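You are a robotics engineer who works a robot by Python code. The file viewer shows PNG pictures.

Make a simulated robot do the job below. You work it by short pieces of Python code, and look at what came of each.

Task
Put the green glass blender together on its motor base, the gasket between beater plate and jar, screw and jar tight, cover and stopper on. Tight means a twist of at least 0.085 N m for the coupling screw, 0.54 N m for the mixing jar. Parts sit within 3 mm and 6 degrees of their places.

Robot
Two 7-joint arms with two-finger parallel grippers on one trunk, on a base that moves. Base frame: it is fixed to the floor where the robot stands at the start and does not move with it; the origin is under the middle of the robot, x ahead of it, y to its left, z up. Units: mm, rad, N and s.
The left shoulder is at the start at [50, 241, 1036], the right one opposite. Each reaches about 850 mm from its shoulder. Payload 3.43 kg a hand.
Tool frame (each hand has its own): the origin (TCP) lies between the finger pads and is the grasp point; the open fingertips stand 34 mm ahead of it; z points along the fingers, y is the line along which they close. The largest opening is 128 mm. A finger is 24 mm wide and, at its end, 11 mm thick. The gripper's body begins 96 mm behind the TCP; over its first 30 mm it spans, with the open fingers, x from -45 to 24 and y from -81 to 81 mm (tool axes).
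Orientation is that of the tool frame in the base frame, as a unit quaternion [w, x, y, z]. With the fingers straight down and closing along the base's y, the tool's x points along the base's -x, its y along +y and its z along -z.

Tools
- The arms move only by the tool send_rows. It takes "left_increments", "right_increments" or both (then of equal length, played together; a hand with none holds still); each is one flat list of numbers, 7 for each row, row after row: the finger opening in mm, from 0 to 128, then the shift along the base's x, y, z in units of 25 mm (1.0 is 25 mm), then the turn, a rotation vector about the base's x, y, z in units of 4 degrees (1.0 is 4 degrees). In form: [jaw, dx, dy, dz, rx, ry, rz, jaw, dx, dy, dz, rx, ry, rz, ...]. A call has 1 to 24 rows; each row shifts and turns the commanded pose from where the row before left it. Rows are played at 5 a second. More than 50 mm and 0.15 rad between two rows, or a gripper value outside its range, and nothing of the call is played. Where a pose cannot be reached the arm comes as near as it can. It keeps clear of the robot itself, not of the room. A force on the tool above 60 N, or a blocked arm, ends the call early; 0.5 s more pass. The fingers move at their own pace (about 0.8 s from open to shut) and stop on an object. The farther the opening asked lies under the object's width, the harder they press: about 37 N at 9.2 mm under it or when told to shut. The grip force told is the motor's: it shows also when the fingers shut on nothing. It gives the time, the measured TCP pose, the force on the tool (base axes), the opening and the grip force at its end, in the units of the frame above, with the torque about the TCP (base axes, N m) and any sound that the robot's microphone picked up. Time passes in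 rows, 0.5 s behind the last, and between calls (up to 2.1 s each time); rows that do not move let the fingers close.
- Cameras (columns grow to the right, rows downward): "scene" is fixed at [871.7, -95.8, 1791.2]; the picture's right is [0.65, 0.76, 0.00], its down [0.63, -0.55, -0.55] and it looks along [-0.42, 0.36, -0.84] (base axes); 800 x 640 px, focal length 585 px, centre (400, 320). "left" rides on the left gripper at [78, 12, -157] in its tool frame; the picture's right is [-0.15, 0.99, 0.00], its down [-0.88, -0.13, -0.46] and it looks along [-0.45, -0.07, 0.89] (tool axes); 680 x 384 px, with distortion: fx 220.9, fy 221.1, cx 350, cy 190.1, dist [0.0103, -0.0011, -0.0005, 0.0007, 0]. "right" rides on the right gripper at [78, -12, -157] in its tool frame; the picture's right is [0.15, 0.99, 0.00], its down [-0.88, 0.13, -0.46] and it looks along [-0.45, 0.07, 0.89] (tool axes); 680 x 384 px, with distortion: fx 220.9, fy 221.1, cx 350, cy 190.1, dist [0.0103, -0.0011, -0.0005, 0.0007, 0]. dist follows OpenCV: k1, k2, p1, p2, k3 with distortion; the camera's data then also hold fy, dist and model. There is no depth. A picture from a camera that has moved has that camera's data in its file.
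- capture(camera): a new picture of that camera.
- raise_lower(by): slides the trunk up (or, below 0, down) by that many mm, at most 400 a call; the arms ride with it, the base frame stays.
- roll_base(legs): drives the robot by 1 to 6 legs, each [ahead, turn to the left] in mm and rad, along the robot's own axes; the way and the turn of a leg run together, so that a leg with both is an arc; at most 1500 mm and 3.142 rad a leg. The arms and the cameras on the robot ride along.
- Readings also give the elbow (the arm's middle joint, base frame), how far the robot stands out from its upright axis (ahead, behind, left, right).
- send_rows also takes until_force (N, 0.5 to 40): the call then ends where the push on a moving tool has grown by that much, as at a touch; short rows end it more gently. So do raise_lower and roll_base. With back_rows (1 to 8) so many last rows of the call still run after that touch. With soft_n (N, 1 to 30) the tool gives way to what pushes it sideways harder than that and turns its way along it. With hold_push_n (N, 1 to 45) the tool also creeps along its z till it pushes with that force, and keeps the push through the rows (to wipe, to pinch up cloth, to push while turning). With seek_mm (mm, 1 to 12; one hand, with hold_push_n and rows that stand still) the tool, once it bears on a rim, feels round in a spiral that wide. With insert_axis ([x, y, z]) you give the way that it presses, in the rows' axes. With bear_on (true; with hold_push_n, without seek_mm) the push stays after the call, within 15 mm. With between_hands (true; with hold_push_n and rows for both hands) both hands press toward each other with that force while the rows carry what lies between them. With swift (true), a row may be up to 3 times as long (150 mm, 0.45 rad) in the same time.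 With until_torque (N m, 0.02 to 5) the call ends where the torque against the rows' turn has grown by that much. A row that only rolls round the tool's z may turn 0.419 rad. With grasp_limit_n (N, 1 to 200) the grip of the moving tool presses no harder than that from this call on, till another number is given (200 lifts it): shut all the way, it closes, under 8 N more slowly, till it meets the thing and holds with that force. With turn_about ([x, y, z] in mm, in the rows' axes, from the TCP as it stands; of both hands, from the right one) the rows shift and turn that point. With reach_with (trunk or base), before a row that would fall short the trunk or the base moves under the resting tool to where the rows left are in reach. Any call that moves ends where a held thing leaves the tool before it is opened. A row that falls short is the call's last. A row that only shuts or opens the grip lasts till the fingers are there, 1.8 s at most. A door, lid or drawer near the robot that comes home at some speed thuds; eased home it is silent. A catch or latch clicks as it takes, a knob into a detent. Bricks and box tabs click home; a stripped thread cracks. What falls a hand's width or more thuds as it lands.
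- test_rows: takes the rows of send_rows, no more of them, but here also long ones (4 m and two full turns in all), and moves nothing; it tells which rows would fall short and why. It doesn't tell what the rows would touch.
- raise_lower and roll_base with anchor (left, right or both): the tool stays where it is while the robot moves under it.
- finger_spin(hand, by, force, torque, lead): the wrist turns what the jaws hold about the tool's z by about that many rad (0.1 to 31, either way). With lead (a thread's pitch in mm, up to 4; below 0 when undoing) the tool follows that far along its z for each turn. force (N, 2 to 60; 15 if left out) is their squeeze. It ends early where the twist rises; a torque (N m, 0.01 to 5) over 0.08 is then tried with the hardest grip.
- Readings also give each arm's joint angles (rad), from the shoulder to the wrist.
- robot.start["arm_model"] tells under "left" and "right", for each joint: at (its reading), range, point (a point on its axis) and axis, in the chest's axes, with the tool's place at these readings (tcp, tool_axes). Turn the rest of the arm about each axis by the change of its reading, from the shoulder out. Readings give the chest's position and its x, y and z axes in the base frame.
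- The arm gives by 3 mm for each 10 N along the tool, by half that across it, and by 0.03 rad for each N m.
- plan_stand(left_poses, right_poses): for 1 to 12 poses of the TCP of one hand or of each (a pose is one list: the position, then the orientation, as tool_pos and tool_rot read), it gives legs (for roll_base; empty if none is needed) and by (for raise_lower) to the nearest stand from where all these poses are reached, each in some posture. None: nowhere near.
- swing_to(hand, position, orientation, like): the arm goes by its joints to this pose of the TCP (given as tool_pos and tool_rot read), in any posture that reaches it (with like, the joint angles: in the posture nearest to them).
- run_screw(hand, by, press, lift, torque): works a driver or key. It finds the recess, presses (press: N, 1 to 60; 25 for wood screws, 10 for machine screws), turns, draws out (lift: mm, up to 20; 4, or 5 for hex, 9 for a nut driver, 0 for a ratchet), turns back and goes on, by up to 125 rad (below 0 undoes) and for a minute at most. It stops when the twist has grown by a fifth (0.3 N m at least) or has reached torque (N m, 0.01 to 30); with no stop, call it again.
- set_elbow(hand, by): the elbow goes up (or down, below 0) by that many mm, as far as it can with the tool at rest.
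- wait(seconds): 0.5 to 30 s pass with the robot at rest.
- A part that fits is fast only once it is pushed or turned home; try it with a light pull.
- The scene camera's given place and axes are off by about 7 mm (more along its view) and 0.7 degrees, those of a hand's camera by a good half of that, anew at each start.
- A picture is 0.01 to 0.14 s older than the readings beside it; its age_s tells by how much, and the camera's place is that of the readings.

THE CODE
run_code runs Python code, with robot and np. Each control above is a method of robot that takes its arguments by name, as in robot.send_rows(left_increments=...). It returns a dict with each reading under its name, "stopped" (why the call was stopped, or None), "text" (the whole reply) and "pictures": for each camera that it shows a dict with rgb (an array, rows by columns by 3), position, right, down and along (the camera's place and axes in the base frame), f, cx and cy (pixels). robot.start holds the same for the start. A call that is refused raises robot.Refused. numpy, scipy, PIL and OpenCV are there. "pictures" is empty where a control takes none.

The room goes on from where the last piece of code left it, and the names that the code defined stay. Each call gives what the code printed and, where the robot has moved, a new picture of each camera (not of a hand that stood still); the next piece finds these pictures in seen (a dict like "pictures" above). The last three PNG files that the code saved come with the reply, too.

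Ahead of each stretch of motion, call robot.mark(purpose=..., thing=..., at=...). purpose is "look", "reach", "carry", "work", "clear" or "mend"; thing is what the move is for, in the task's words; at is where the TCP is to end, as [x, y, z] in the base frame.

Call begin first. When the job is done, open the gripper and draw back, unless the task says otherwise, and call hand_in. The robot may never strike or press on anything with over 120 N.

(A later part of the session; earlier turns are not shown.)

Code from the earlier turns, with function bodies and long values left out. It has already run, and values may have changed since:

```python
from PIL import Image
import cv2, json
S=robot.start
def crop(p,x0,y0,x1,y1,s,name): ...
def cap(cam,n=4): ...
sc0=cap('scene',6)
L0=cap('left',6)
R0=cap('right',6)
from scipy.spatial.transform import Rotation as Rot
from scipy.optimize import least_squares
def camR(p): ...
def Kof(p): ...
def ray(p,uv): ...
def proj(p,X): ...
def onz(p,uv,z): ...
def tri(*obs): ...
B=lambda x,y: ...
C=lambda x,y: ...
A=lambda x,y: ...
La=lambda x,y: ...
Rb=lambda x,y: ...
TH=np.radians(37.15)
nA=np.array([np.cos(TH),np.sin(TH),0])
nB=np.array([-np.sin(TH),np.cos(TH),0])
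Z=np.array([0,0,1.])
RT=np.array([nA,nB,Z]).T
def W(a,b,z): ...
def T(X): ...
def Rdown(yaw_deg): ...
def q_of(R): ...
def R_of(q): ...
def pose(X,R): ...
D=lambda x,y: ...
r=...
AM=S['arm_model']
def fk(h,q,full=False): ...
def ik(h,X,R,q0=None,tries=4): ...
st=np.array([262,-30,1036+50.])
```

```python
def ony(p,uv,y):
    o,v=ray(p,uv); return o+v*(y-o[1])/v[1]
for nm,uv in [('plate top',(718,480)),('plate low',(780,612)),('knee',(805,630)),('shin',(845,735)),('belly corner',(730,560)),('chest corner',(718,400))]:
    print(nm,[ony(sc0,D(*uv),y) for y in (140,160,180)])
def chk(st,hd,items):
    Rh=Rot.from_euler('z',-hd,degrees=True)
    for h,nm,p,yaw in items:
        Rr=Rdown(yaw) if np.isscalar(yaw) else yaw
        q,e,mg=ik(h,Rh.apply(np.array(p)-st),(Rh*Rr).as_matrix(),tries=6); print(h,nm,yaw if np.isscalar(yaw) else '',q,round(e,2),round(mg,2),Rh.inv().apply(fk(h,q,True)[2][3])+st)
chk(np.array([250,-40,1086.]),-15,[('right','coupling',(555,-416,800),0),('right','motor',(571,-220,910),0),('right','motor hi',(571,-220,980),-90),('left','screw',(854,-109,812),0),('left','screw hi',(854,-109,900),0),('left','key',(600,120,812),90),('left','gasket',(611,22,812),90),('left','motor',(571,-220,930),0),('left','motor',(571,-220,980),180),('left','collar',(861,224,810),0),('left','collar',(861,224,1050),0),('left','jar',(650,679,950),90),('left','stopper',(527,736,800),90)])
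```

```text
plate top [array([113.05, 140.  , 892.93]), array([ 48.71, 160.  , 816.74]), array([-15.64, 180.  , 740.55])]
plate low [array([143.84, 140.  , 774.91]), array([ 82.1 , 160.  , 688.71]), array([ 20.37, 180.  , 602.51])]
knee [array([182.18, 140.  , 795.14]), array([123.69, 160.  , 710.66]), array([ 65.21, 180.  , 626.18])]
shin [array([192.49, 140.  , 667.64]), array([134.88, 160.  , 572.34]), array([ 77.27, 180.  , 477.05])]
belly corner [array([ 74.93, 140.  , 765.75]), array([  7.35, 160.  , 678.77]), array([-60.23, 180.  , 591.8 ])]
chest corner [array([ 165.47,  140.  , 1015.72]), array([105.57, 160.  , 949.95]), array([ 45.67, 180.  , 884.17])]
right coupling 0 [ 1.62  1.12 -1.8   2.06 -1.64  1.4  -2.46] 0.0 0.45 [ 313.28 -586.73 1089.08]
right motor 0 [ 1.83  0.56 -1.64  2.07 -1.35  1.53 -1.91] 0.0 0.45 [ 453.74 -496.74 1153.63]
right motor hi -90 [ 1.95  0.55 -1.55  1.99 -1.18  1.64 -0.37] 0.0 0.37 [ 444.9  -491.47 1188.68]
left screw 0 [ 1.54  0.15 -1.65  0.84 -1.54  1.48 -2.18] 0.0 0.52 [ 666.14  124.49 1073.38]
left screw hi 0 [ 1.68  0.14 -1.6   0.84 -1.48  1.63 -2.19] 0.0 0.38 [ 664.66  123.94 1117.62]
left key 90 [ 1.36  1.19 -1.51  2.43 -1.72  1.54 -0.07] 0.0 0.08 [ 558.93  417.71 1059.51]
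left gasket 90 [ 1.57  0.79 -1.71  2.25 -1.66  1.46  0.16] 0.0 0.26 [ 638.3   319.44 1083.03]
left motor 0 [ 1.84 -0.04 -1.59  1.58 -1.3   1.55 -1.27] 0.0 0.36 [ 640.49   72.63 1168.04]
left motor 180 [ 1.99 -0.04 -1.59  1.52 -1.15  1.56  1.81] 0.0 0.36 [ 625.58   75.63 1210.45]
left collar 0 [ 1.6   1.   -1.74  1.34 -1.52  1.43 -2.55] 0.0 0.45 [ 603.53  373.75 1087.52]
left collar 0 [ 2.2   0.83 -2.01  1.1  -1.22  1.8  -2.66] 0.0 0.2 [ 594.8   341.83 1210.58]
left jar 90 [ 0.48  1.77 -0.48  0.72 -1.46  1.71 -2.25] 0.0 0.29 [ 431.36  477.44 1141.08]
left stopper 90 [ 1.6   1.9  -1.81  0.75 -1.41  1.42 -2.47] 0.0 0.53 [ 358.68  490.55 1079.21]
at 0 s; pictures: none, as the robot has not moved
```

```python
last=None
def show(r,hands=('left','right')):
    global last; last=r
    print('t',r['time_s'],'stopped:',r['stopped'])
    for h in hands:
        if h+'_tool_pos' not in r: continue
        R=RT.T@R_of(r[h+'_tool_rot']).as_matrix()
        print(h,'T',T(r[h+'_tool_pos']),'yaw %.1f'%np.degrees(np.arctan2(-R[1,0],-R[0,0])),'z',np.round(R[:,2],3).tolist(),'gap',r[h+'_finger_gap'],'grip',r[h+'_grasp_force'],'F',T(r[h+'_contact_force']),'M',T(r[h+'_moment']),'q',r[h+'_joint angles'])
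    known=('time_s','left_','right_','trunk','robot x','stands','chest')
    for l in r['text'].split('\n'):
        if not l.startswith(known): print('  >',l)
robot.mark(purpose='reach',thing='coupling',at=W(555,-416,900).tolist())
r=robot.raise_lower(by=50); show(r)
r=robot.roll_base(legs=[[40,np.radians(33)],[195,np.radians(-9)]]); show(r)
print(r['text'])
```

```text
t 1.2 stopped: None
left T [ 436.04  -67.15 1040.9 ] yaw -37.1 z [0.0, 0.0, -1.0] gap 128.0 grip 0.0 F [ 1.18  0.23 -0.1 ] M [ 0.01 -0.03  0.  ] q [1.827, 0.813, -1.239, 1.888, -1.215, 1.993, -1.958]
right T [ 246.87 -546.99 1025.  ] yaw -37.1 z [-0.001, -0.002, -1.0] gap 128.0 grip 0.0 F [-1.1  -0.79  0.2 ] M [0.01 0.02 0.  ] q [1.749, 0.702, -1.269, 1.293, -1.55, 2.007, -2.525]
t 5.0 stopped: None
left T [ 650.37   73.82 1041.  ] yaw -12.9 z [0.002, -0.001, -1.0] gap 128.0 grip 0.0 F [-0.08  0.06  0.2 ] M [-0.01  0.02  0.02] q [1.826, 0.813, -1.237, 1.888, -1.215, 1.993, -1.958]
right T [ 676.74 -439.47 1026.5 ] yaw -13.1 z [0.0, 0.0, -1.0] gap 128.0 grip 0.0 F [ 0.8 -0.1 -0.4] M [ 0.   -0.03 -0.04] q [1.749, 0.7, -1.267, 1.292, -1.55, 2.009, -2.525]
time_s: 5.0
left_tool_pos: [473.8, 451.6, 1041.0]
left_tool_rot: [0.001, -0.21, 0.978, 0.0]
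left_contact_force: [-0.1, 0.0, 0.2]
left_moment: [-0.02, 0.01, 0.02]
left_finger_gap: 128.0
left_grasp_force: 0.0
left_joint angles: [1.826, 0.813, -1.237, 1.888, -1.215, 1.993, -1.958]
left_elbow: [264.9, 627.1, 1147.7]
right_tool_pos: [804.8, 58.4, 1026.5]
right_tool_rot: [0.0, -0.208, 0.978, 0.0]
right_contact_force: [0.7, 0.4, -0.4]
right_moment: [0.02, -0.02, -0.04]
right_finger_gap: 128.0
right_grasp_force: 0.0
right_joint angles: [1.749, 0.7, -1.267, 1.292, -1.55, 2.009, -2.525]
right_elbow: [648.0, -166.3, 1134.7]
trunk travel left (down, up): [-255.0, 146.0]
robot x, y, heading: [206.6, 103.4, 0.422]
stands out: [575.0, 280.0, 521.0, 495.0]
chest position: [205.4, 103.6, 1083.8]
chest axes: [[0.913, 0.4081, -0.0001], [-0.4081, 0.913, 0.0], [0.0001, 0.0, 1.0]]
at 5 s; pictures: scene, right, left
```

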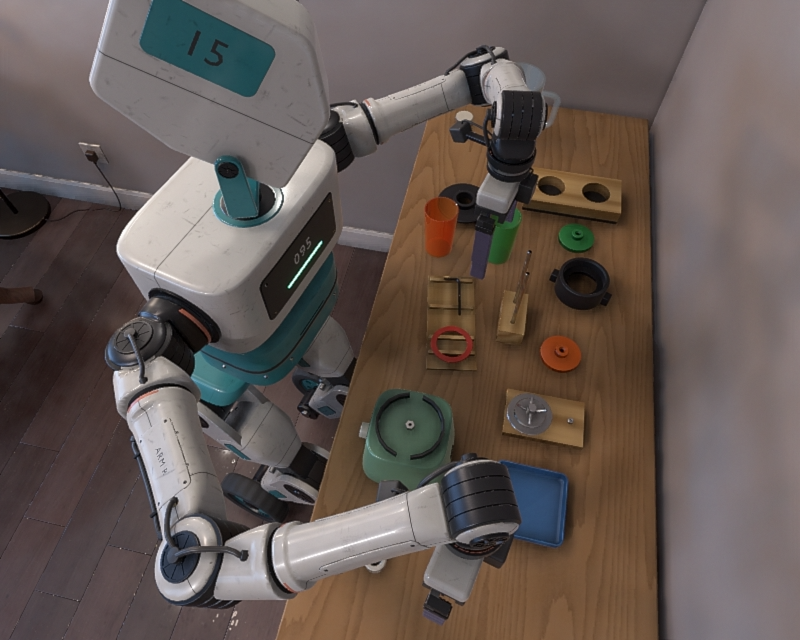

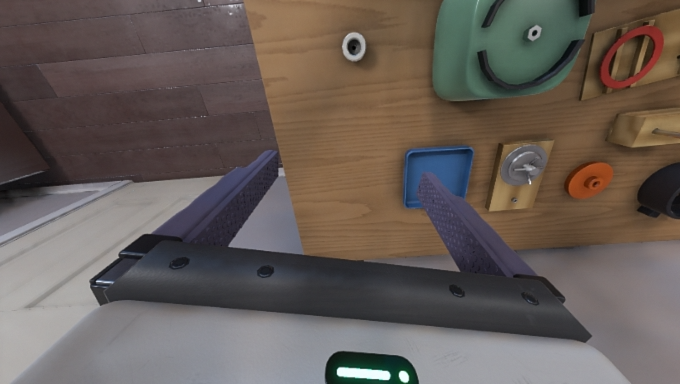

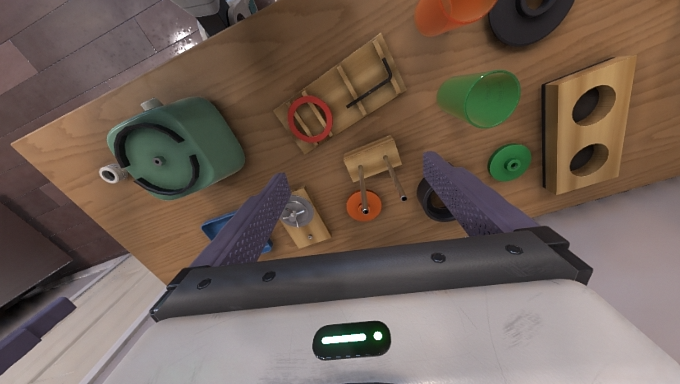

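```python
V={}
def view(name,cam,n=5):
    p=cap(cam,n); p['cam']=cam
    if cam!='scene':
        p['tp']=np.array(last[cam+'_tool_pos'],float); p['tR']=R_of(last[cam+'_tool_rot']).as_matrix(); p['gap']=last[cam+'_finger_gap']
    V[name]=p; return p
for nm,p,cam in (('S0',sc0,'scene'),('L0',L0,'left'),('R0',R0,'right')):
    p['cam']=cam
    if cam!='scene': p['tp']=np.array(S[cam+'_tool_pos'],float); p['tR']=R_of(S[cam+'_tool_rot']).as_matrix(); p['gap']=128
    V[nm]=p
view('L1','left'); view('R1','right')
for k in ('L0','L1','R0','R1'):
    p=V[k]; print(k,p['tR'].T@(p['position']-p['tp']),np.round(camR(p)@p['tR'],4).tolist())
print([robot.capture(camera='left')['pictures']['left']['position'] for i in range(3)])
crop(V['R1'],325,0,605,120,5,'a.png')
crop(V['R1'],480,130,570,220,11,'b.png')
crop(V['L1'],265,20,425,260,5,'c.png')
```

```text
L0 [  77.4    9.4 -158.7] [[-0.146, 0.9893, 0.0006], [-0.8807, -0.1297, -0.4555], [-0.4506, -0.0669, 0.8902]]
L1 [  75.95   12.01 -159.55] [[-0.1481, 0.989, 0.0002], [-0.8811, -0.1319, -0.4541], [-0.449, -0.0673, 0.8909]]
R0 [  78.5   -12.21 -156.08] [[0.1472, 0.9891, -0.0019], [-0.8797, 0.13, -0.4575], [-0.4523, 0.069, 0.8893]]
R1 [  78.61  -12.05 -155.4 ] [[0.1491, 0.9888, -0.0007], [-0.8799, 0.1324, -0.4563], [-0.4511, 0.0687, 0.8898]]
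[array([ 399.3,  431.3, 1200.4]), array([ 399.3,  431.3, 1200.4]), array([ 399.3,  431.3, 1200.4])]
at 5 s; pictures: a.png, b.png, c.png
```

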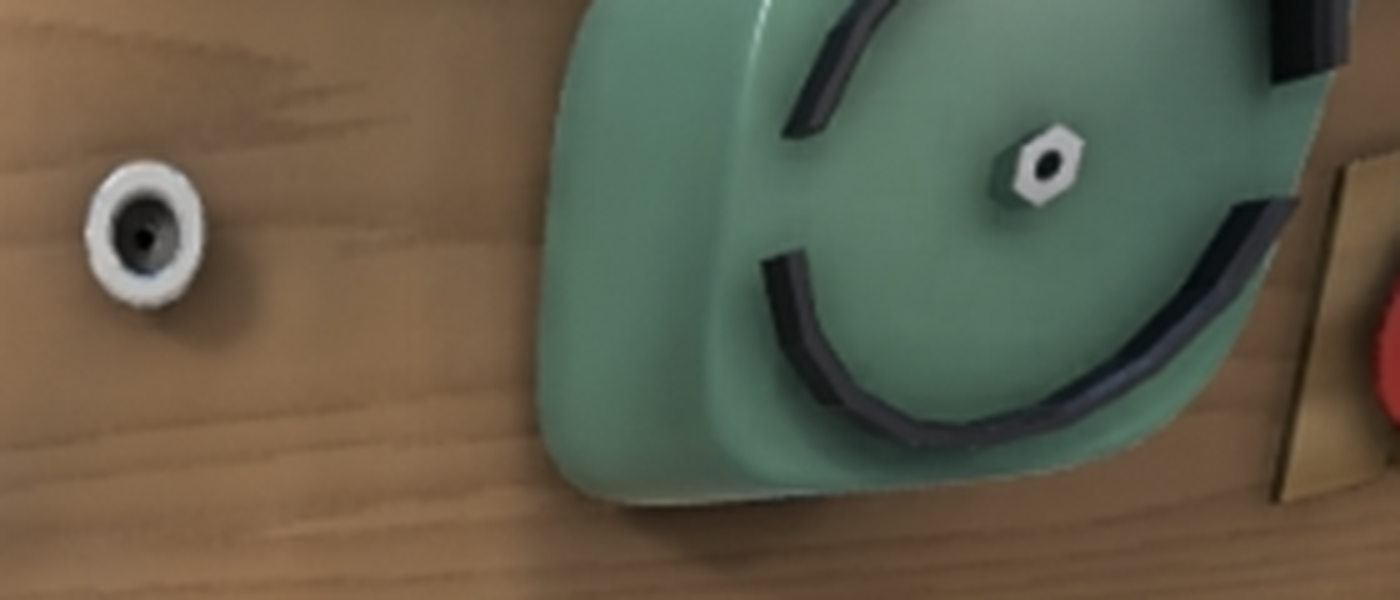

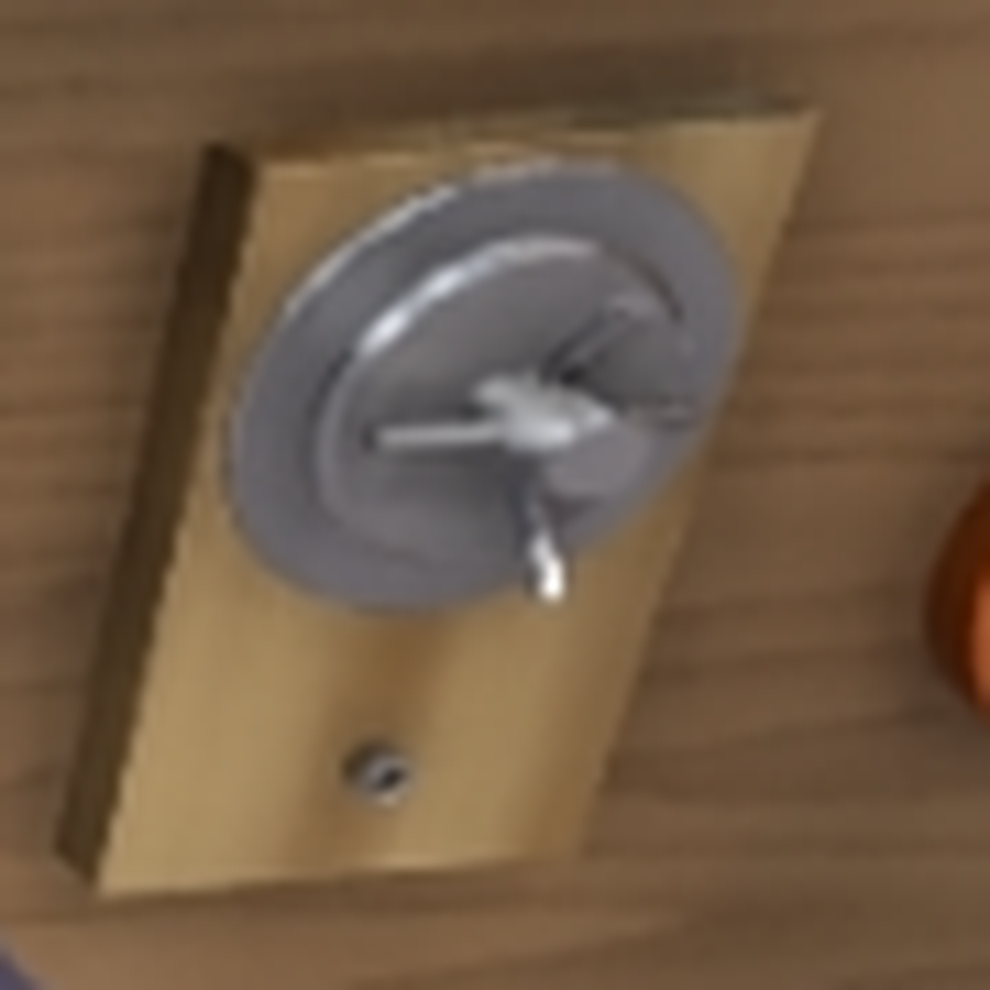

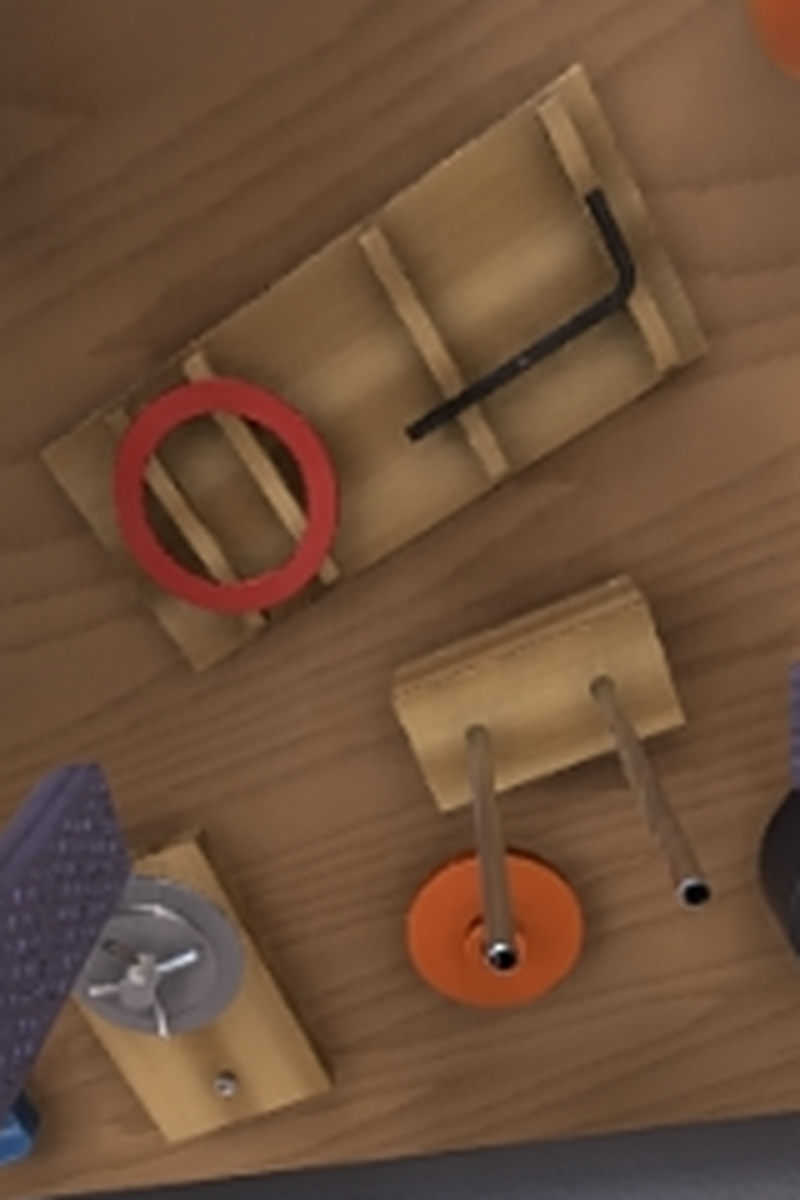

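```python
from PIL import ImageDraw
OBS={}
def ob(v,f,**kw):
    for k,xy in kw.items(): OBS[(v,k)]=np.array(f(*xy),float)
def cf(x0,y0,s): return lambda x,y:(x0+x/s,y0+y/s)
ob('S0',B,keytip=(248,424),keyshort=(171,243),straw1=(597,108),straw2=(586,216),rack1=(92,228),rack2=(82,692),rack3=(334,698),olid=(758,602))
ob('S0',C,shaft=(280.3,218),screw=(922,202),hub=(769,149),blk1=(671,75),blk2=(979,131),blk3=(973,300),blk4=(649,250))
ob('S0',cf(355,540,22),coup=(443,425))
ob('L0',La,keytip=(343,500),keyshort=(475,256),straw1=(1078,873),straw2=(868,975),rack1=(433,165),rack2=(33,627),rack4=(593,322))
ob('R0',Rb,shaft=(830,641),screw=(817,896),hub=(930,817),blk3=(662,966))
ob('R1',cf(325,0,5),coup=(145.5,233),shaft=(1048,165),rack2=(1345,166),rack3=(1282,501))
ob('R1',cf(480,130,11),screw=(388,774),hub=(597,458),blk1=(824,108),blk2=(580,858),blk3=(98,897),blk4=(255,162))
ob('L1',cf(265,20,5),keytip=(408,436),keyshort=(593,190),straw1=(694,892),straw2=(502,957),rack1=(579,63),rack2=(39,457),rack3=(198,673),rack4=(709,348),screw=(225,1084),hub=(139,992),blk1=(193,838),blk2=(331,1091),blk3=(170,1144))
PT={}
def triall():
    for k in sorted({k for v,k in OBS}):
        o=[(V[v],uv) for (v,kk),uv in OBS.items() if kk==k]
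        if len(o)>1:
            X,e=tri(*o); PT[k]=X; print(k,T(X),e)
triall()
def patches(items,name,hw=10,s=9,cols=7):
    n=len(items); rows=(n+cols-1)//cols; w=2*hw*s
    out=Image.new('RGB',(cols*w,rows*w)); d=ImageDraw.Draw(out)
    for i,(v,k,uv) in enumerate(items):
        M=np.array([[1/s,0,uv[0]-hw+0.5/s-0.5],[0,1/s,uv[1]-hw+0.5/s-0.5]])
        im=cv2.warpAffine(V[v]['rgb'].astype('float32'),M,(w,w),flags=cv2.INTER_CUBIC|cv2.WARP_INVERSE_MAP)
        im=np.clip((im-im.min())/(im.max()-im.min()+1)*255,0,255)
        x,y=(i%cols)*w,(i//cols)*w; out.paste(Image.fromarray(im.astype('uint8')),(x,y))
        d.ellipse([x+w/2-2,y+w/2-2,x+w/2+1,y+w/2+1],fill=(0,255,255)); d.text((x+2,y+2),v+' '+k,fill=(255,255,0))
    out.save(name)
patches([(v,k,uv) for (v,k),uv in OBS.items()],'a.png')
crop(V['L1'],90,90,250,210,7,'b.png')
```

```text
blk1 [734.18 -66.19 777.93] [1.54 3.05 3.86]
blk2 [879.29 -65.23 780.17] [1.01 2.56 3.34]
blk3 [ 881.51 -152.53  777.6 ] [3.51 1.94 2.45 4.08]
blk4 [ 734.37 -154.32  771.28] [1. 1.]
coup [ 559.11 -424.14  803.4 ] [1.14 1.14]
hub [ 780.44 -109.19  806.44] [2.21 0.85 2.02 4.15]
keyshort [570.58 162.07 781.84] [4.78 5.5  3.49]
keytip [617.94  78.13 782.58] [3.18 3.92 3.68]
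rack1 [535.38 169.62 772.69] [5.17 5.48 3.98]
rack2 [574.3  -53.1  768.01] [4.55 1.83 4.84 5.6 ]
rack3 [670.92 -33.94 767.96] [3.23 4.37 4.79]
rack4 [636.76 190.19 757.6 ] [0.91 0.91]
screw [ 855.08 -109.01  781.9 ] [1.81 1.56 1.58 3.92]
shaft [ 571.69 -219.66  875.38] [1.87 0.67 1.42]
straw1 [722.69 114.98 967.54] [3.35 3.94 1.07]
straw2 [723.41  65.44 967.31] [2.78 3.55 1.16]
at 5 s; pictures: a.png, b.png
```

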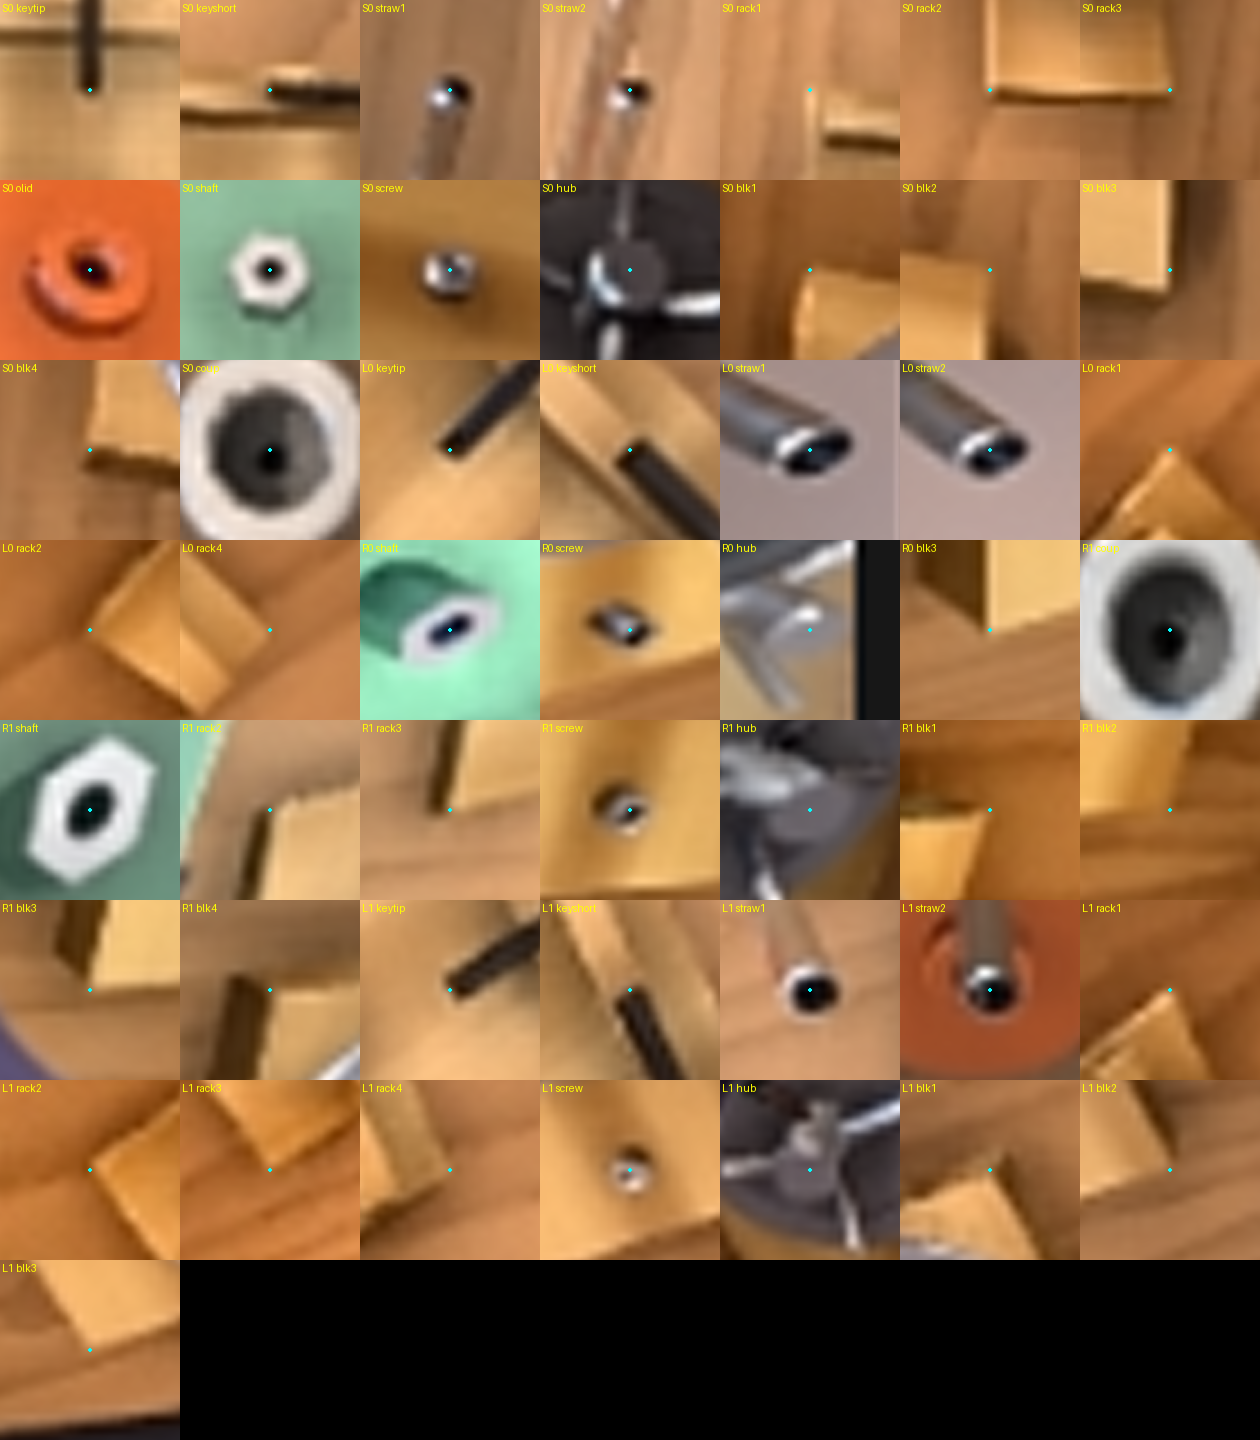

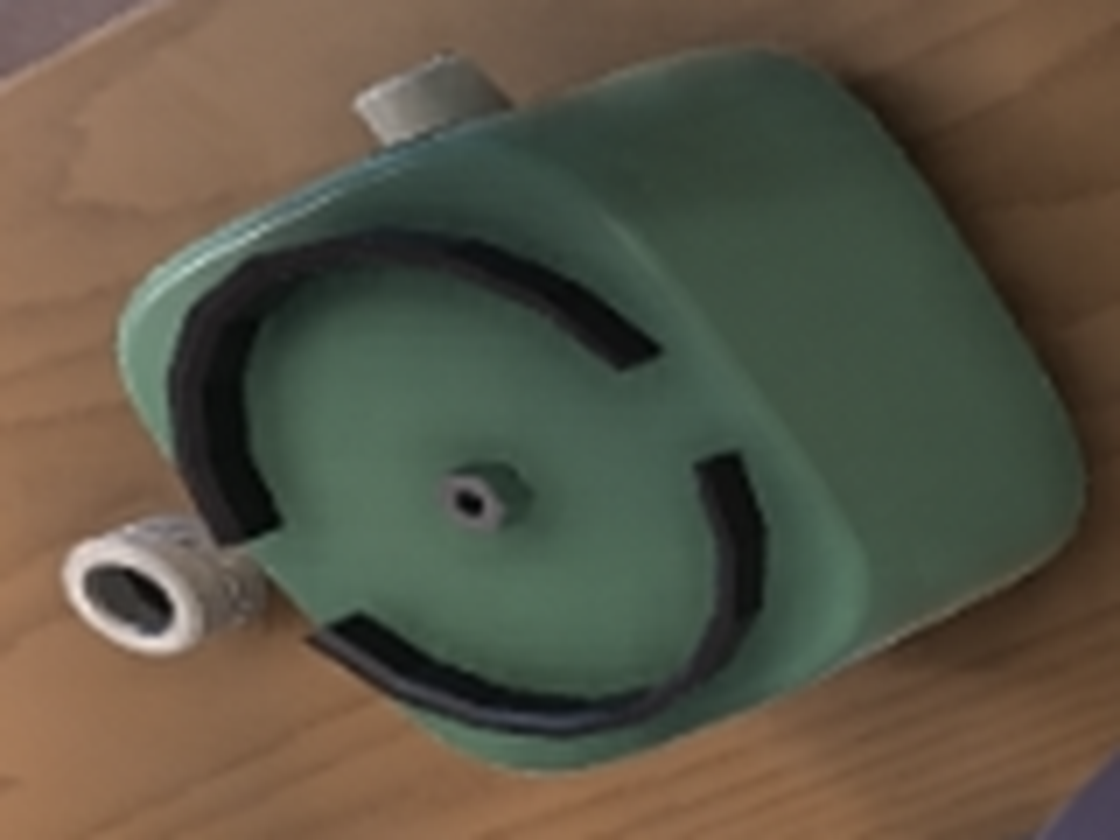

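```python
def nudge(v,k,dx,dy,s=9): OBS[(v,k)]=OBS[(v,k)]+np.array([dx,dy])/s
nudge('S0','blk3',0,18); nudge('S0','hub',9,4); nudge('S0','blk1',-1,-4); nudge('S0','blk2',0,-4); nudge('S0','straw1',0,3); nudge('S0','straw2',0,3); nudge('S0','keytip',0,3)
nudge('L1','blk1',0,6); nudge('L1','blk2',5,0); nudge('L1','straw2',0,2); nudge('L1','screw',2,3); nudge('L1','hub',-5,2); nudge('L1','rack3',0,-3); nudge('L1','rack2',2,0); nudge('L0','rack2',2,0); nudge('L0','keyshort',-3,0);nudge('L0','straw2',2,0); nudge('L0','straw1',2,0); nudge('R1','rack2',0,-5); nudge('R1','hub',0,2)
ob('L1',cf(90,90,7),shaft=(469,503),coup=(129,593))
ob('R1',cf(325,0,5),r1=(803,250),r2=(1298,199),r3=(1350,62),r4=(780,135),r5=(760,262))
ob('L1',cf(90,90,7),r4=(218,548),r5=(304,640))
ob('S0',C,r2=(338,100),r3=(279,89))
CAL={c:np.zeros(6) for c in ('scene','left','right')}; DV={}
def corr(p,c=None,d=None):
    c=CAL[p['cam']] if c is None else c
    if d is not None: c=c+d
    R=camR(p); u,s_,vt=np.linalg.svd(R); R=u@vt
    q=dict(p); q['position']=p['position']+R.T@c[:3]; R2=cv2.Rodrigues(c[3:])[0]@R
    q['right'],q['down'],q['along']=R2; return q
def cv(v): return corr(V[v],None,DV.get(v))
def fproj(p,X):
    Xc=(np.atleast_2d(X)-p['position'])@camR(p).T; x=Xc[:,0]/Xc[:,2]; y=Xc[:,1]/Xc[:,2]
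    if 'dist' in p:
        k1,k2,p1,p2,k3=p['dist']; r2=x*x+y*y; g=1+k1*r2+k2*r2*r2
        x,y=x*g+2*p1*x*y+p2*(r2+2*x*x),y*g+p1*(r2+2*y*y)+2*p2*x*y
    return np.c_[p['f']*x+p['cx'],p.get('fy',p['f'])*y+p['cy']]
proj=fproj
def BA(sv=(0.4,0.001),verbose=True):
    keys=sorted({k for v,k in OBS if sum(kk==k for _,kk in OBS)>1}); vs=sorted({v for v,k in OBS}); cams=['scene','left','right']
    for k in keys:
        if k not in PT: PT[k]=tri(*[(V[v],uv) for (v,kk),uv in OBS.items() if kk==k])[0]
    idx={v:[keys.index(k) for (vv,k) in OBS if vv==v and k in keys] for v in vs}
    uvs={v:np.array([OBS[(v,keys[i])] for i in idx[v]]) for v in vs}
    sc_=np.array([1,1,1,.001,.001,.001])
    def un(x): return x[:18].reshape(3,6)*sc_,x[18:18+6*len(vs)].reshape(-1,6)*sc_,x[18+6*len(vs):].reshape(-1,3)
    def f(x):
        c,d,X=un(x); r=[]
        for i,v in enumerate(vs):
            r.append(((proj(corr(V[v],c[cams.index(V[v]['cam'])],d[i]),X[idx[v]])-uvs[v])/0.3).ravel())
        r.append((c/np.array([[5,5,8,.008,.008,.008],[3,3,4,.005,.005,.005],[3,3,4,.005,.005,.005]])).ravel())
        r.append((d/np.repeat(sv,3)*np.array([[100. if V[v]['cam']=='scene' else 1] for v in vs])).ravel())
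        return np.concatenate(r)
    x0=np.r_[np.concatenate([CAL[c]/sc_ for c in cams]),np.zeros(6*len(vs)),np.concatenate([PT[k] for k in keys])]
    r=least_squares(f,x0,loss='soft_l1',f_scale=2); c,d,X=un(r.x)
    sd=np.sqrt(np.diag(np.linalg.inv(r.jac.T@r.jac)))
    for i,cn in enumerate(cams): CAL[cn]=c[i]; print(cn,c[i]/sc_,'+-',sd[6*i:6*i+6])
    for i,v in enumerate(vs):
        DV[v]=d[i]; e=np.linalg.norm(proj(cv(v),X[idx[v]])-uvs[v],axis=1)
        if verbose: print(v,d[i]/sc_,'rms %.2f'%np.sqrt((e**2).mean()),[(keys[j],round(float(ee),1)) for j,ee in zip(idx[v],e) if ee>0.8])
    for i,k in enumerate(keys):
        PT[k]=X[i]
        if verbose: print(k,T(X[i]),sd[18+6*len(vs)+3*i:][:3])
BA()
```

```text
scene [ 1.47 -5.93  5.05 12.14  0.59  7.9 ] +- [3.14 3.69 3.87 3.48 2.67 2.83]
left [-4.31 -0.08 -2.45 -6.81 -3.09 -1.38] +- [1.95 1.85 2.87 3.04 2.98 2.45]
right [-1.13  0.52  4.05  0.54 -2.15 -3.68] +- [2.54 2.15 2.93 3.09 3.02 2.47]
L0 [-0.02  0.04 -0.19 -0.15 -0.18 -0.24] rms 0.16 []
L1 [-0.04 -0.04  0.16 -0.07  0.06  0.19] rms 0.23 []
R0 [ 0.   -0.07  0.03  0.05 -0.23  0.2 ] rms 0.36 []
R1 [-0.02  0.08  0.01 -0.03  0.14 -0.34] rms 0.20 []
S0 [ 0. -0.  0.  0.  0.  0.] rms 0.25 []
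blk1 [734.9  -69.28 776.47] [2.56 2.02 3.53]
blk2 [880.55 -66.84 777.04] [2.86 2.28 3.58]
blk3 [ 882.46 -156.24  775.89] [3.   2.32 3.5 ]
blk4 [ 735.7  -160.92  777.03] [2.72 2.61 4.29]
coup [ 561.07 -423.96  780.33] [2.82 2.52 3.49]
hub [ 781.55 -113.02  806.04] [2.66 2.1  3.41]
keyshort [569.11 163.3  771.5 ] [1.99 1.7  3.89]
keytip [617.67  77.59 773.58] [2.19 1.76 3.74]
r2 [ 586.78 -164.01  874.04] [2.46 2.21 3.74]
r3 [ 562.25 -165.96  877.22] [2.45 2.14 3.72]
r4 [ 563.58 -282.77  872.38] [2.44 2.1  3.17]
r5 [ 587.87 -282.63  872.27] [2.47 2.11 3.16]
rack1 [533.29 171.24 762.24] [1.93 1.66 3.93]
rack2 [574.15 -54.57 763.08] [2.31 1.82 3.55]
rack3 [671.46 -36.7  764.54] [2.43 1.92 3.6 ]
rack4 [630.94 189.14 762.89] [2.1  1.88 4.03]
screw [ 855.95 -111.91  780.65] [2.87 2.24 3.51]
shaft [ 574.93 -221.95  873.46] [2.35 1.98 3.13]
straw1 [722.24 113.15 965.02] [2.11 1.9  3.33]
straw2 [723.15  63.1  964.84] [2.17 1.88 3.26]
at 5 s; pictures: none, as the robot has not moved
```

```python
from scipy.spatial.transform import Slerp
from scipy.ndimage import gaussian_filter1d
RTr=Rot.from_matrix(RT)
def RD(yaw): return RTr*Rdown(yaw)   # yaw in table frame -> base frame rotation
CMD={}
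def sync(h,r=None,jaw=None):
    r=r or last
    CMD[h]=dict(p=np.array(r[h+'_tool_pos'],float),R=R_of(r[h+'_tool_rot']),j=(CMD[h]['j'] if h in CMD else 128) if jaw is None else jaw)
def dense(h,wps,v,w,smooth):
    c=CMD[h]; Ps=[c['p']]; Rs=[c['R']]; Js=[c['j']]
    for wp in wps:
        p,R,j=(list(wp)+[None,None])[:3]
        Ps.append(Ps[-1] if p is None else W(*p)); Rs.append(Rs[-1] if R is None else (RD(R) if np.isscalar(R) else R)); Js.append(Js[-1] if j is None else j)
    s=[0]
    for i in range(1,len(Ps)): s.append(s[-1]+max(np.linalg.norm(Ps[i]-Ps[i-1])/v,(Rs[i]*Rs[i-1].inv()).magnitude()/w,1e-3))
    u=np.linspace(0,s[-1],400); Pd=np.array([np.interp(u,s,[p[k] for p in Ps]) for k in range(3)]).T
    if len(wps)>1 and smooth>0:
        sg=min(smooth/s[-1]*400,60); ext=np.r_[2*Pd[0]-Pd[:0:-1],Pd,2*Pd[-1]-Pd[-2::-1]]
        Pd=gaussian_filter1d(ext,sg,axis=0)[399:799]
    return dict(s=s,u=u,P=Pd,sl=Slerp(s,Rot.concatenate(Rs)),J=Js)
def mkrows(h,d,n):
    t=np.arange(n)+0.5; ramp=min(2.5,n/2); vel=np.minimum(1,np.minimum(t,n-t)/ramp); cs=np.minimum(np.cumsum(vel)/vel.sum(),1)*d['s'][-1]
    p0,R0_=CMD[h]['p'],CMD[h]['R']; rows=[]; sts=[]
    for c in cs:
        p=np.array([np.interp(c,d['u'],d['P'][:,k]) for k in range(3)]); R=d['sl'](c); j=float(np.interp(c,d['s'],d['J']))
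        rows.append([j]+list((p-p0)/25)+list(np.degrees((R*R0_.inv()).as_rotvec())/4)); sts.append(dict(p=p,R=R,j=j)); p0,R0_=p,R
    return rows,sts
def move(v=42,w=0.13,smooth=0.8,test=False,nmin=1,hold=0,quiet=False,**kw):
    hs={h:kw.pop(h) for h in ('left','right') if h in kw}
    ds={h:dense(h,wps,v,w,smooth) for h,wps in hs.items()}
    L=max(d['s'][-1] for d in ds.values()); n=max(nmin,int(np.ceil(L+min(2.5,L))))
    rs={h:mkrows(h,d,n) for h,d in ds.items()}
    for h in rs:
        for i in range(hold): rs[h][0].append([rs[h][1][-1]['j']]+[0]*6); rs[h][1].append(rs[h][1][-1])
    n+=hold
    if test:
        rs={h:mkrows(h,d,min(n,24)) for h,d in ds.items()}
        r=robot.test_rows(**{h+'_increments':[float(x) for row in rs[h][0] for x in row] for h in rs}); print(r['text']); return r
    for i in range(0,n,24):
        r=robot.send_rows(**{h+'_increments':[float(x) for row in rs[h][0][i:i+24] for x in row] for h in rs},**kw)
        for h in rs: CMD[h]=dict(rs[h][1][min(i+24,n)-1])
        if r['stopped']:
            for h in rs: sync(h,r)
            break
    show(r,() if quiet else tuple(hs))
    if not quiet:
        for h in hs: print('   cmd',T(CMD[h]['p']),'elbow',T(r[h+'_elbow']))
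    return r
def mark(purpose,thing,at): robot.mark(purpose=purpose,thing=thing,at=[float(x) for x in W(*at)])
mark('reach','coupling',(561,-424,870))
r=robot.roll_base(legs=[[20,0]]); show(r); print(T(r['chest position']),r['robot x, y, heading'])
sync('left'); sync('right')
move(right=[((561,-424,870),0,70)],test=True)
r=move(right=[((561,-424,870),0,70)])
view('R2','right'); crop(V['R2'],290,90,420,210,8,'a.png')
```

```text
t 6.0 stopped: None
left T [ 671.73   70.06 1041.  ] yaw -12.9 z [0.002, -0.001, -1.0] gap 128.0 grip 0.1 F [-0.04  0.78 -0.7 ] M [0.   0.02 0.01] q [1.826, 0.813, -1.237, 1.888, -1.215, 1.993, -1.958]
right T [ 695.22 -444.06 1025.3 ] yaw -13.1 z [0.0, 0.0, -1.0] gap 128.0 grip 0.0 F [-0.38  0.16 -0.5 ] M [-0.04 -0.02 -0.01] q [1.749, 0.7, -1.267, 1.292, -1.55, 2.009, -2.524]
[ 244.88  -45.9  1083.7 ] [224.1, 112.9, 0.417]
every row is in reach
t 8.2 stopped: None
right T [ 558.41 -424.09  871.1 ] yaw 0.2 z [-0.002, 0.001, -1.0] gap 69.1 grip 0.1 F [ 0.24 -0.18  0.2 ] M [ 0.05 -0.02 -0.01] q [1.588, 1.168, -1.508, 2.066, -1.527, 1.639, -2.475]
  > right joints allow a turn about the tool's z of: [5.411, -0.524]
   cmd [ 561. -424.  870.] elbow [ 314.15 -592.32 1085.6 ]
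at 8 s; pictures: scene, right, left, a.png
```

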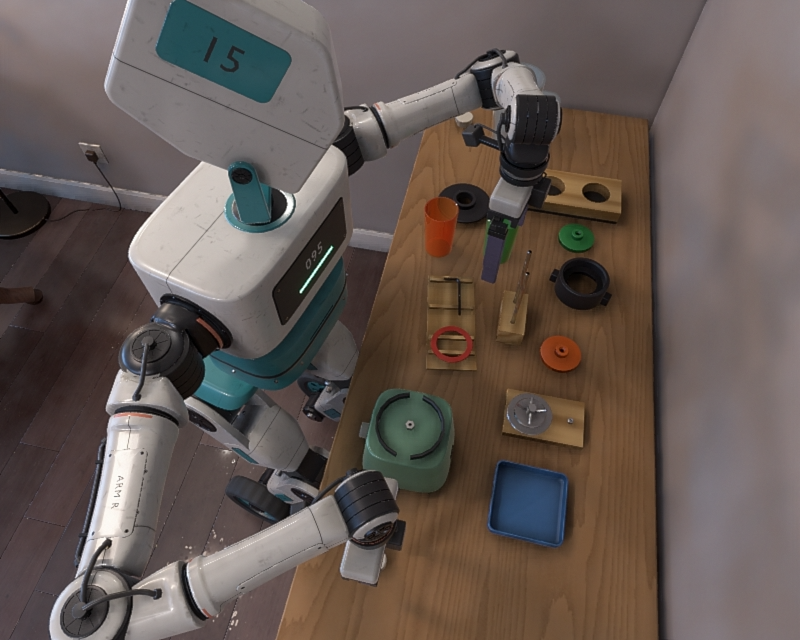

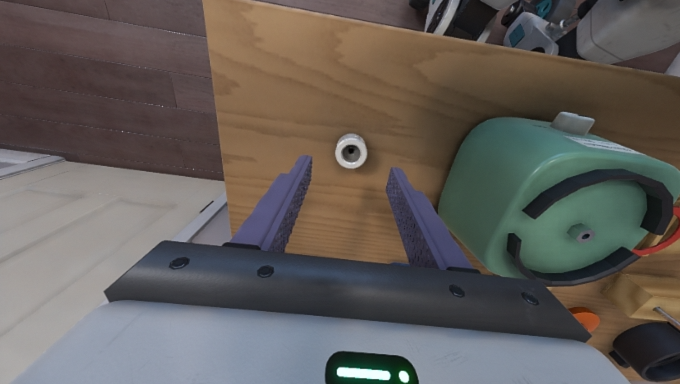

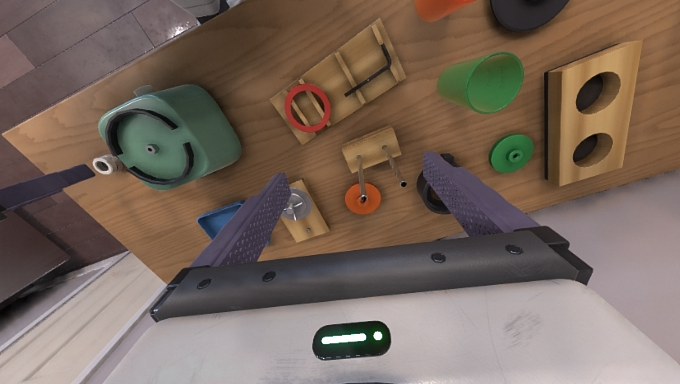

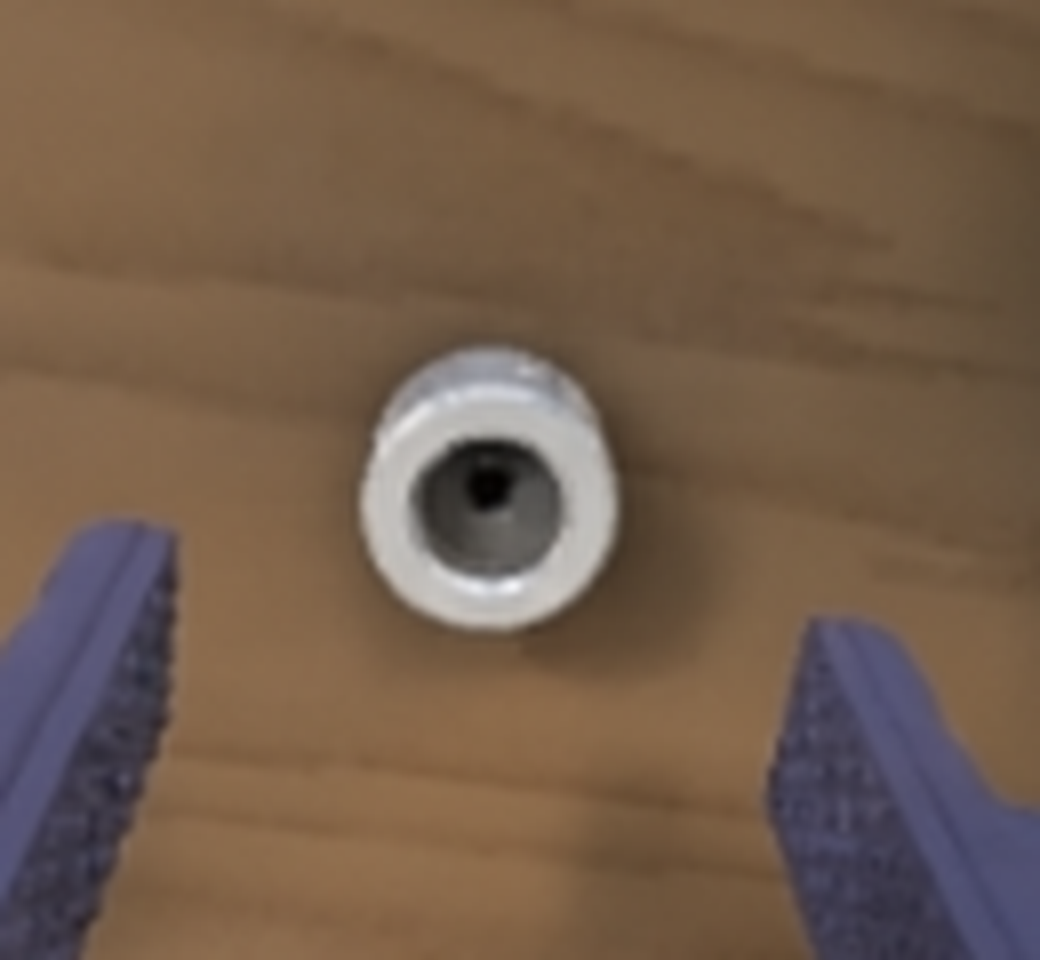

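```python
from scipy.ndimage import map_coordinates
def orth(R): u,s_,vt=np.linalg.svd(R); return u@vt
for k in ('R0','R1','R2'):
    p=V[k]; print(k,p['tR'].T@(p['position']-p['tp']),np.round(camR(p)@p['tR'],4).tolist())
# nominal mount
def mount(h):
    s=1 if h=='left' else -1
    ph=s*np.arcsin(0.1475); el=np.arccos(0.8900)
    r=np.array([-np.sin(ph),np.cos(ph),0]); al=np.array([-np.sin(el)*np.cos(ph),-np.sin(el)*np.sin(ph),np.cos(el)])
    return np.array([78,s*11.7,-157.]),np.array([r,np.cross(al,r),al])
def toolof(p):
    t,M=mount(p['cam']); R=orth(camR(p)).T@M; return p['position']-R@t,R
for k in ('L0','L1','R0','R1','R2'):
    t,R=toolof(V[k]); print(k,T(t),T(V[k]['tp']),Rot.from_matrix(R@V[k]['tR'].T).as_rotvec()*1000)
view('L2','left'); t,R=toolof(V['L2']); print('L2',T(t),T(V['L2']['tp']))
crop(V['R2'],495,160,680,295,7,'a.png')
def multi(items,name):
    ims=[]
    for p,x0,y0,x1,y1,s in items:
        a=np.asarray(p['rgb'],float)[y0:y1,x0:x1]; a=(a-a.min())/(a.max()-a.min())*255
        ims.append(Image.fromarray(a.astype('uint8')).resize((int((x1-x0)*s),int((y1-y0)*s)),Image.BICUBIC))
    out=Image.new('RGB',(sum(i.width for i in ims),max(i.height for i in ims))); x=0
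    for i in ims: out.paste(i,(x,0)); x+=i.width
    out.save(name)
multi([(V['R2'],280,145,320,205,10),(V['R2'],375,160,415,220,10),(V['R0'],250,140,290,200,10),(V['R0'],405,165,445,225,10)],'b.png')
multi([(V['L0'],260,165,300,225,10),(V['L0'],410,140,450,200,10),(V['L1'],260,165,300,225,10),(V['L1'],410,140,450,200,10)],'c.png')
```

```text
R0 [  78.5   -12.21 -156.08] [[0.1472, 0.9891, -0.0019], [-0.8797, 0.13, -0.4575], [-0.4523, 0.069, 0.8893]]
R1 [  78.61  -12.05 -155.4 ] [[0.1491, 0.9888, -0.0007], [-0.8799, 0.1324, -0.4563], [-0.4511, 0.0687, 0.8898]]
R2 [  75.65  -12.6  -157.86] [[0.1474, 0.989, 0.001], [-0.8797, 0.1316, -0.4571], [-0.4521, 0.0666, 0.8895]]
L0 [435.53 -68.21 992.76] [436.46 -66.09 991.1 ] [-0.46  0.56  1.55]
L1 [ 652.09   73.72 1043.39] [ 650.37   73.82 1041.  ] [-0.71  1.98 -0.61]
R0 [ 247.89 -546.02  974.41] [ 248.23 -546.02  975.2 ] [ 2.11 -1.41 -0.33]
R1 [ 676.15 -439.44 1024.93] [ 676.74 -439.47 1026.5 ] [0.8  0.06 1.65]
R2 [ 560.98 -425.11  872.05] [ 558.41 -424.09  871.1 ] [ 0.18 -1.54 -0.05]
L2 [ 670.25   69.82 1041.34] [ 671.49   70.24 1041.2 ]
at 8 s; pictures: a.png, b.png, c.png
```

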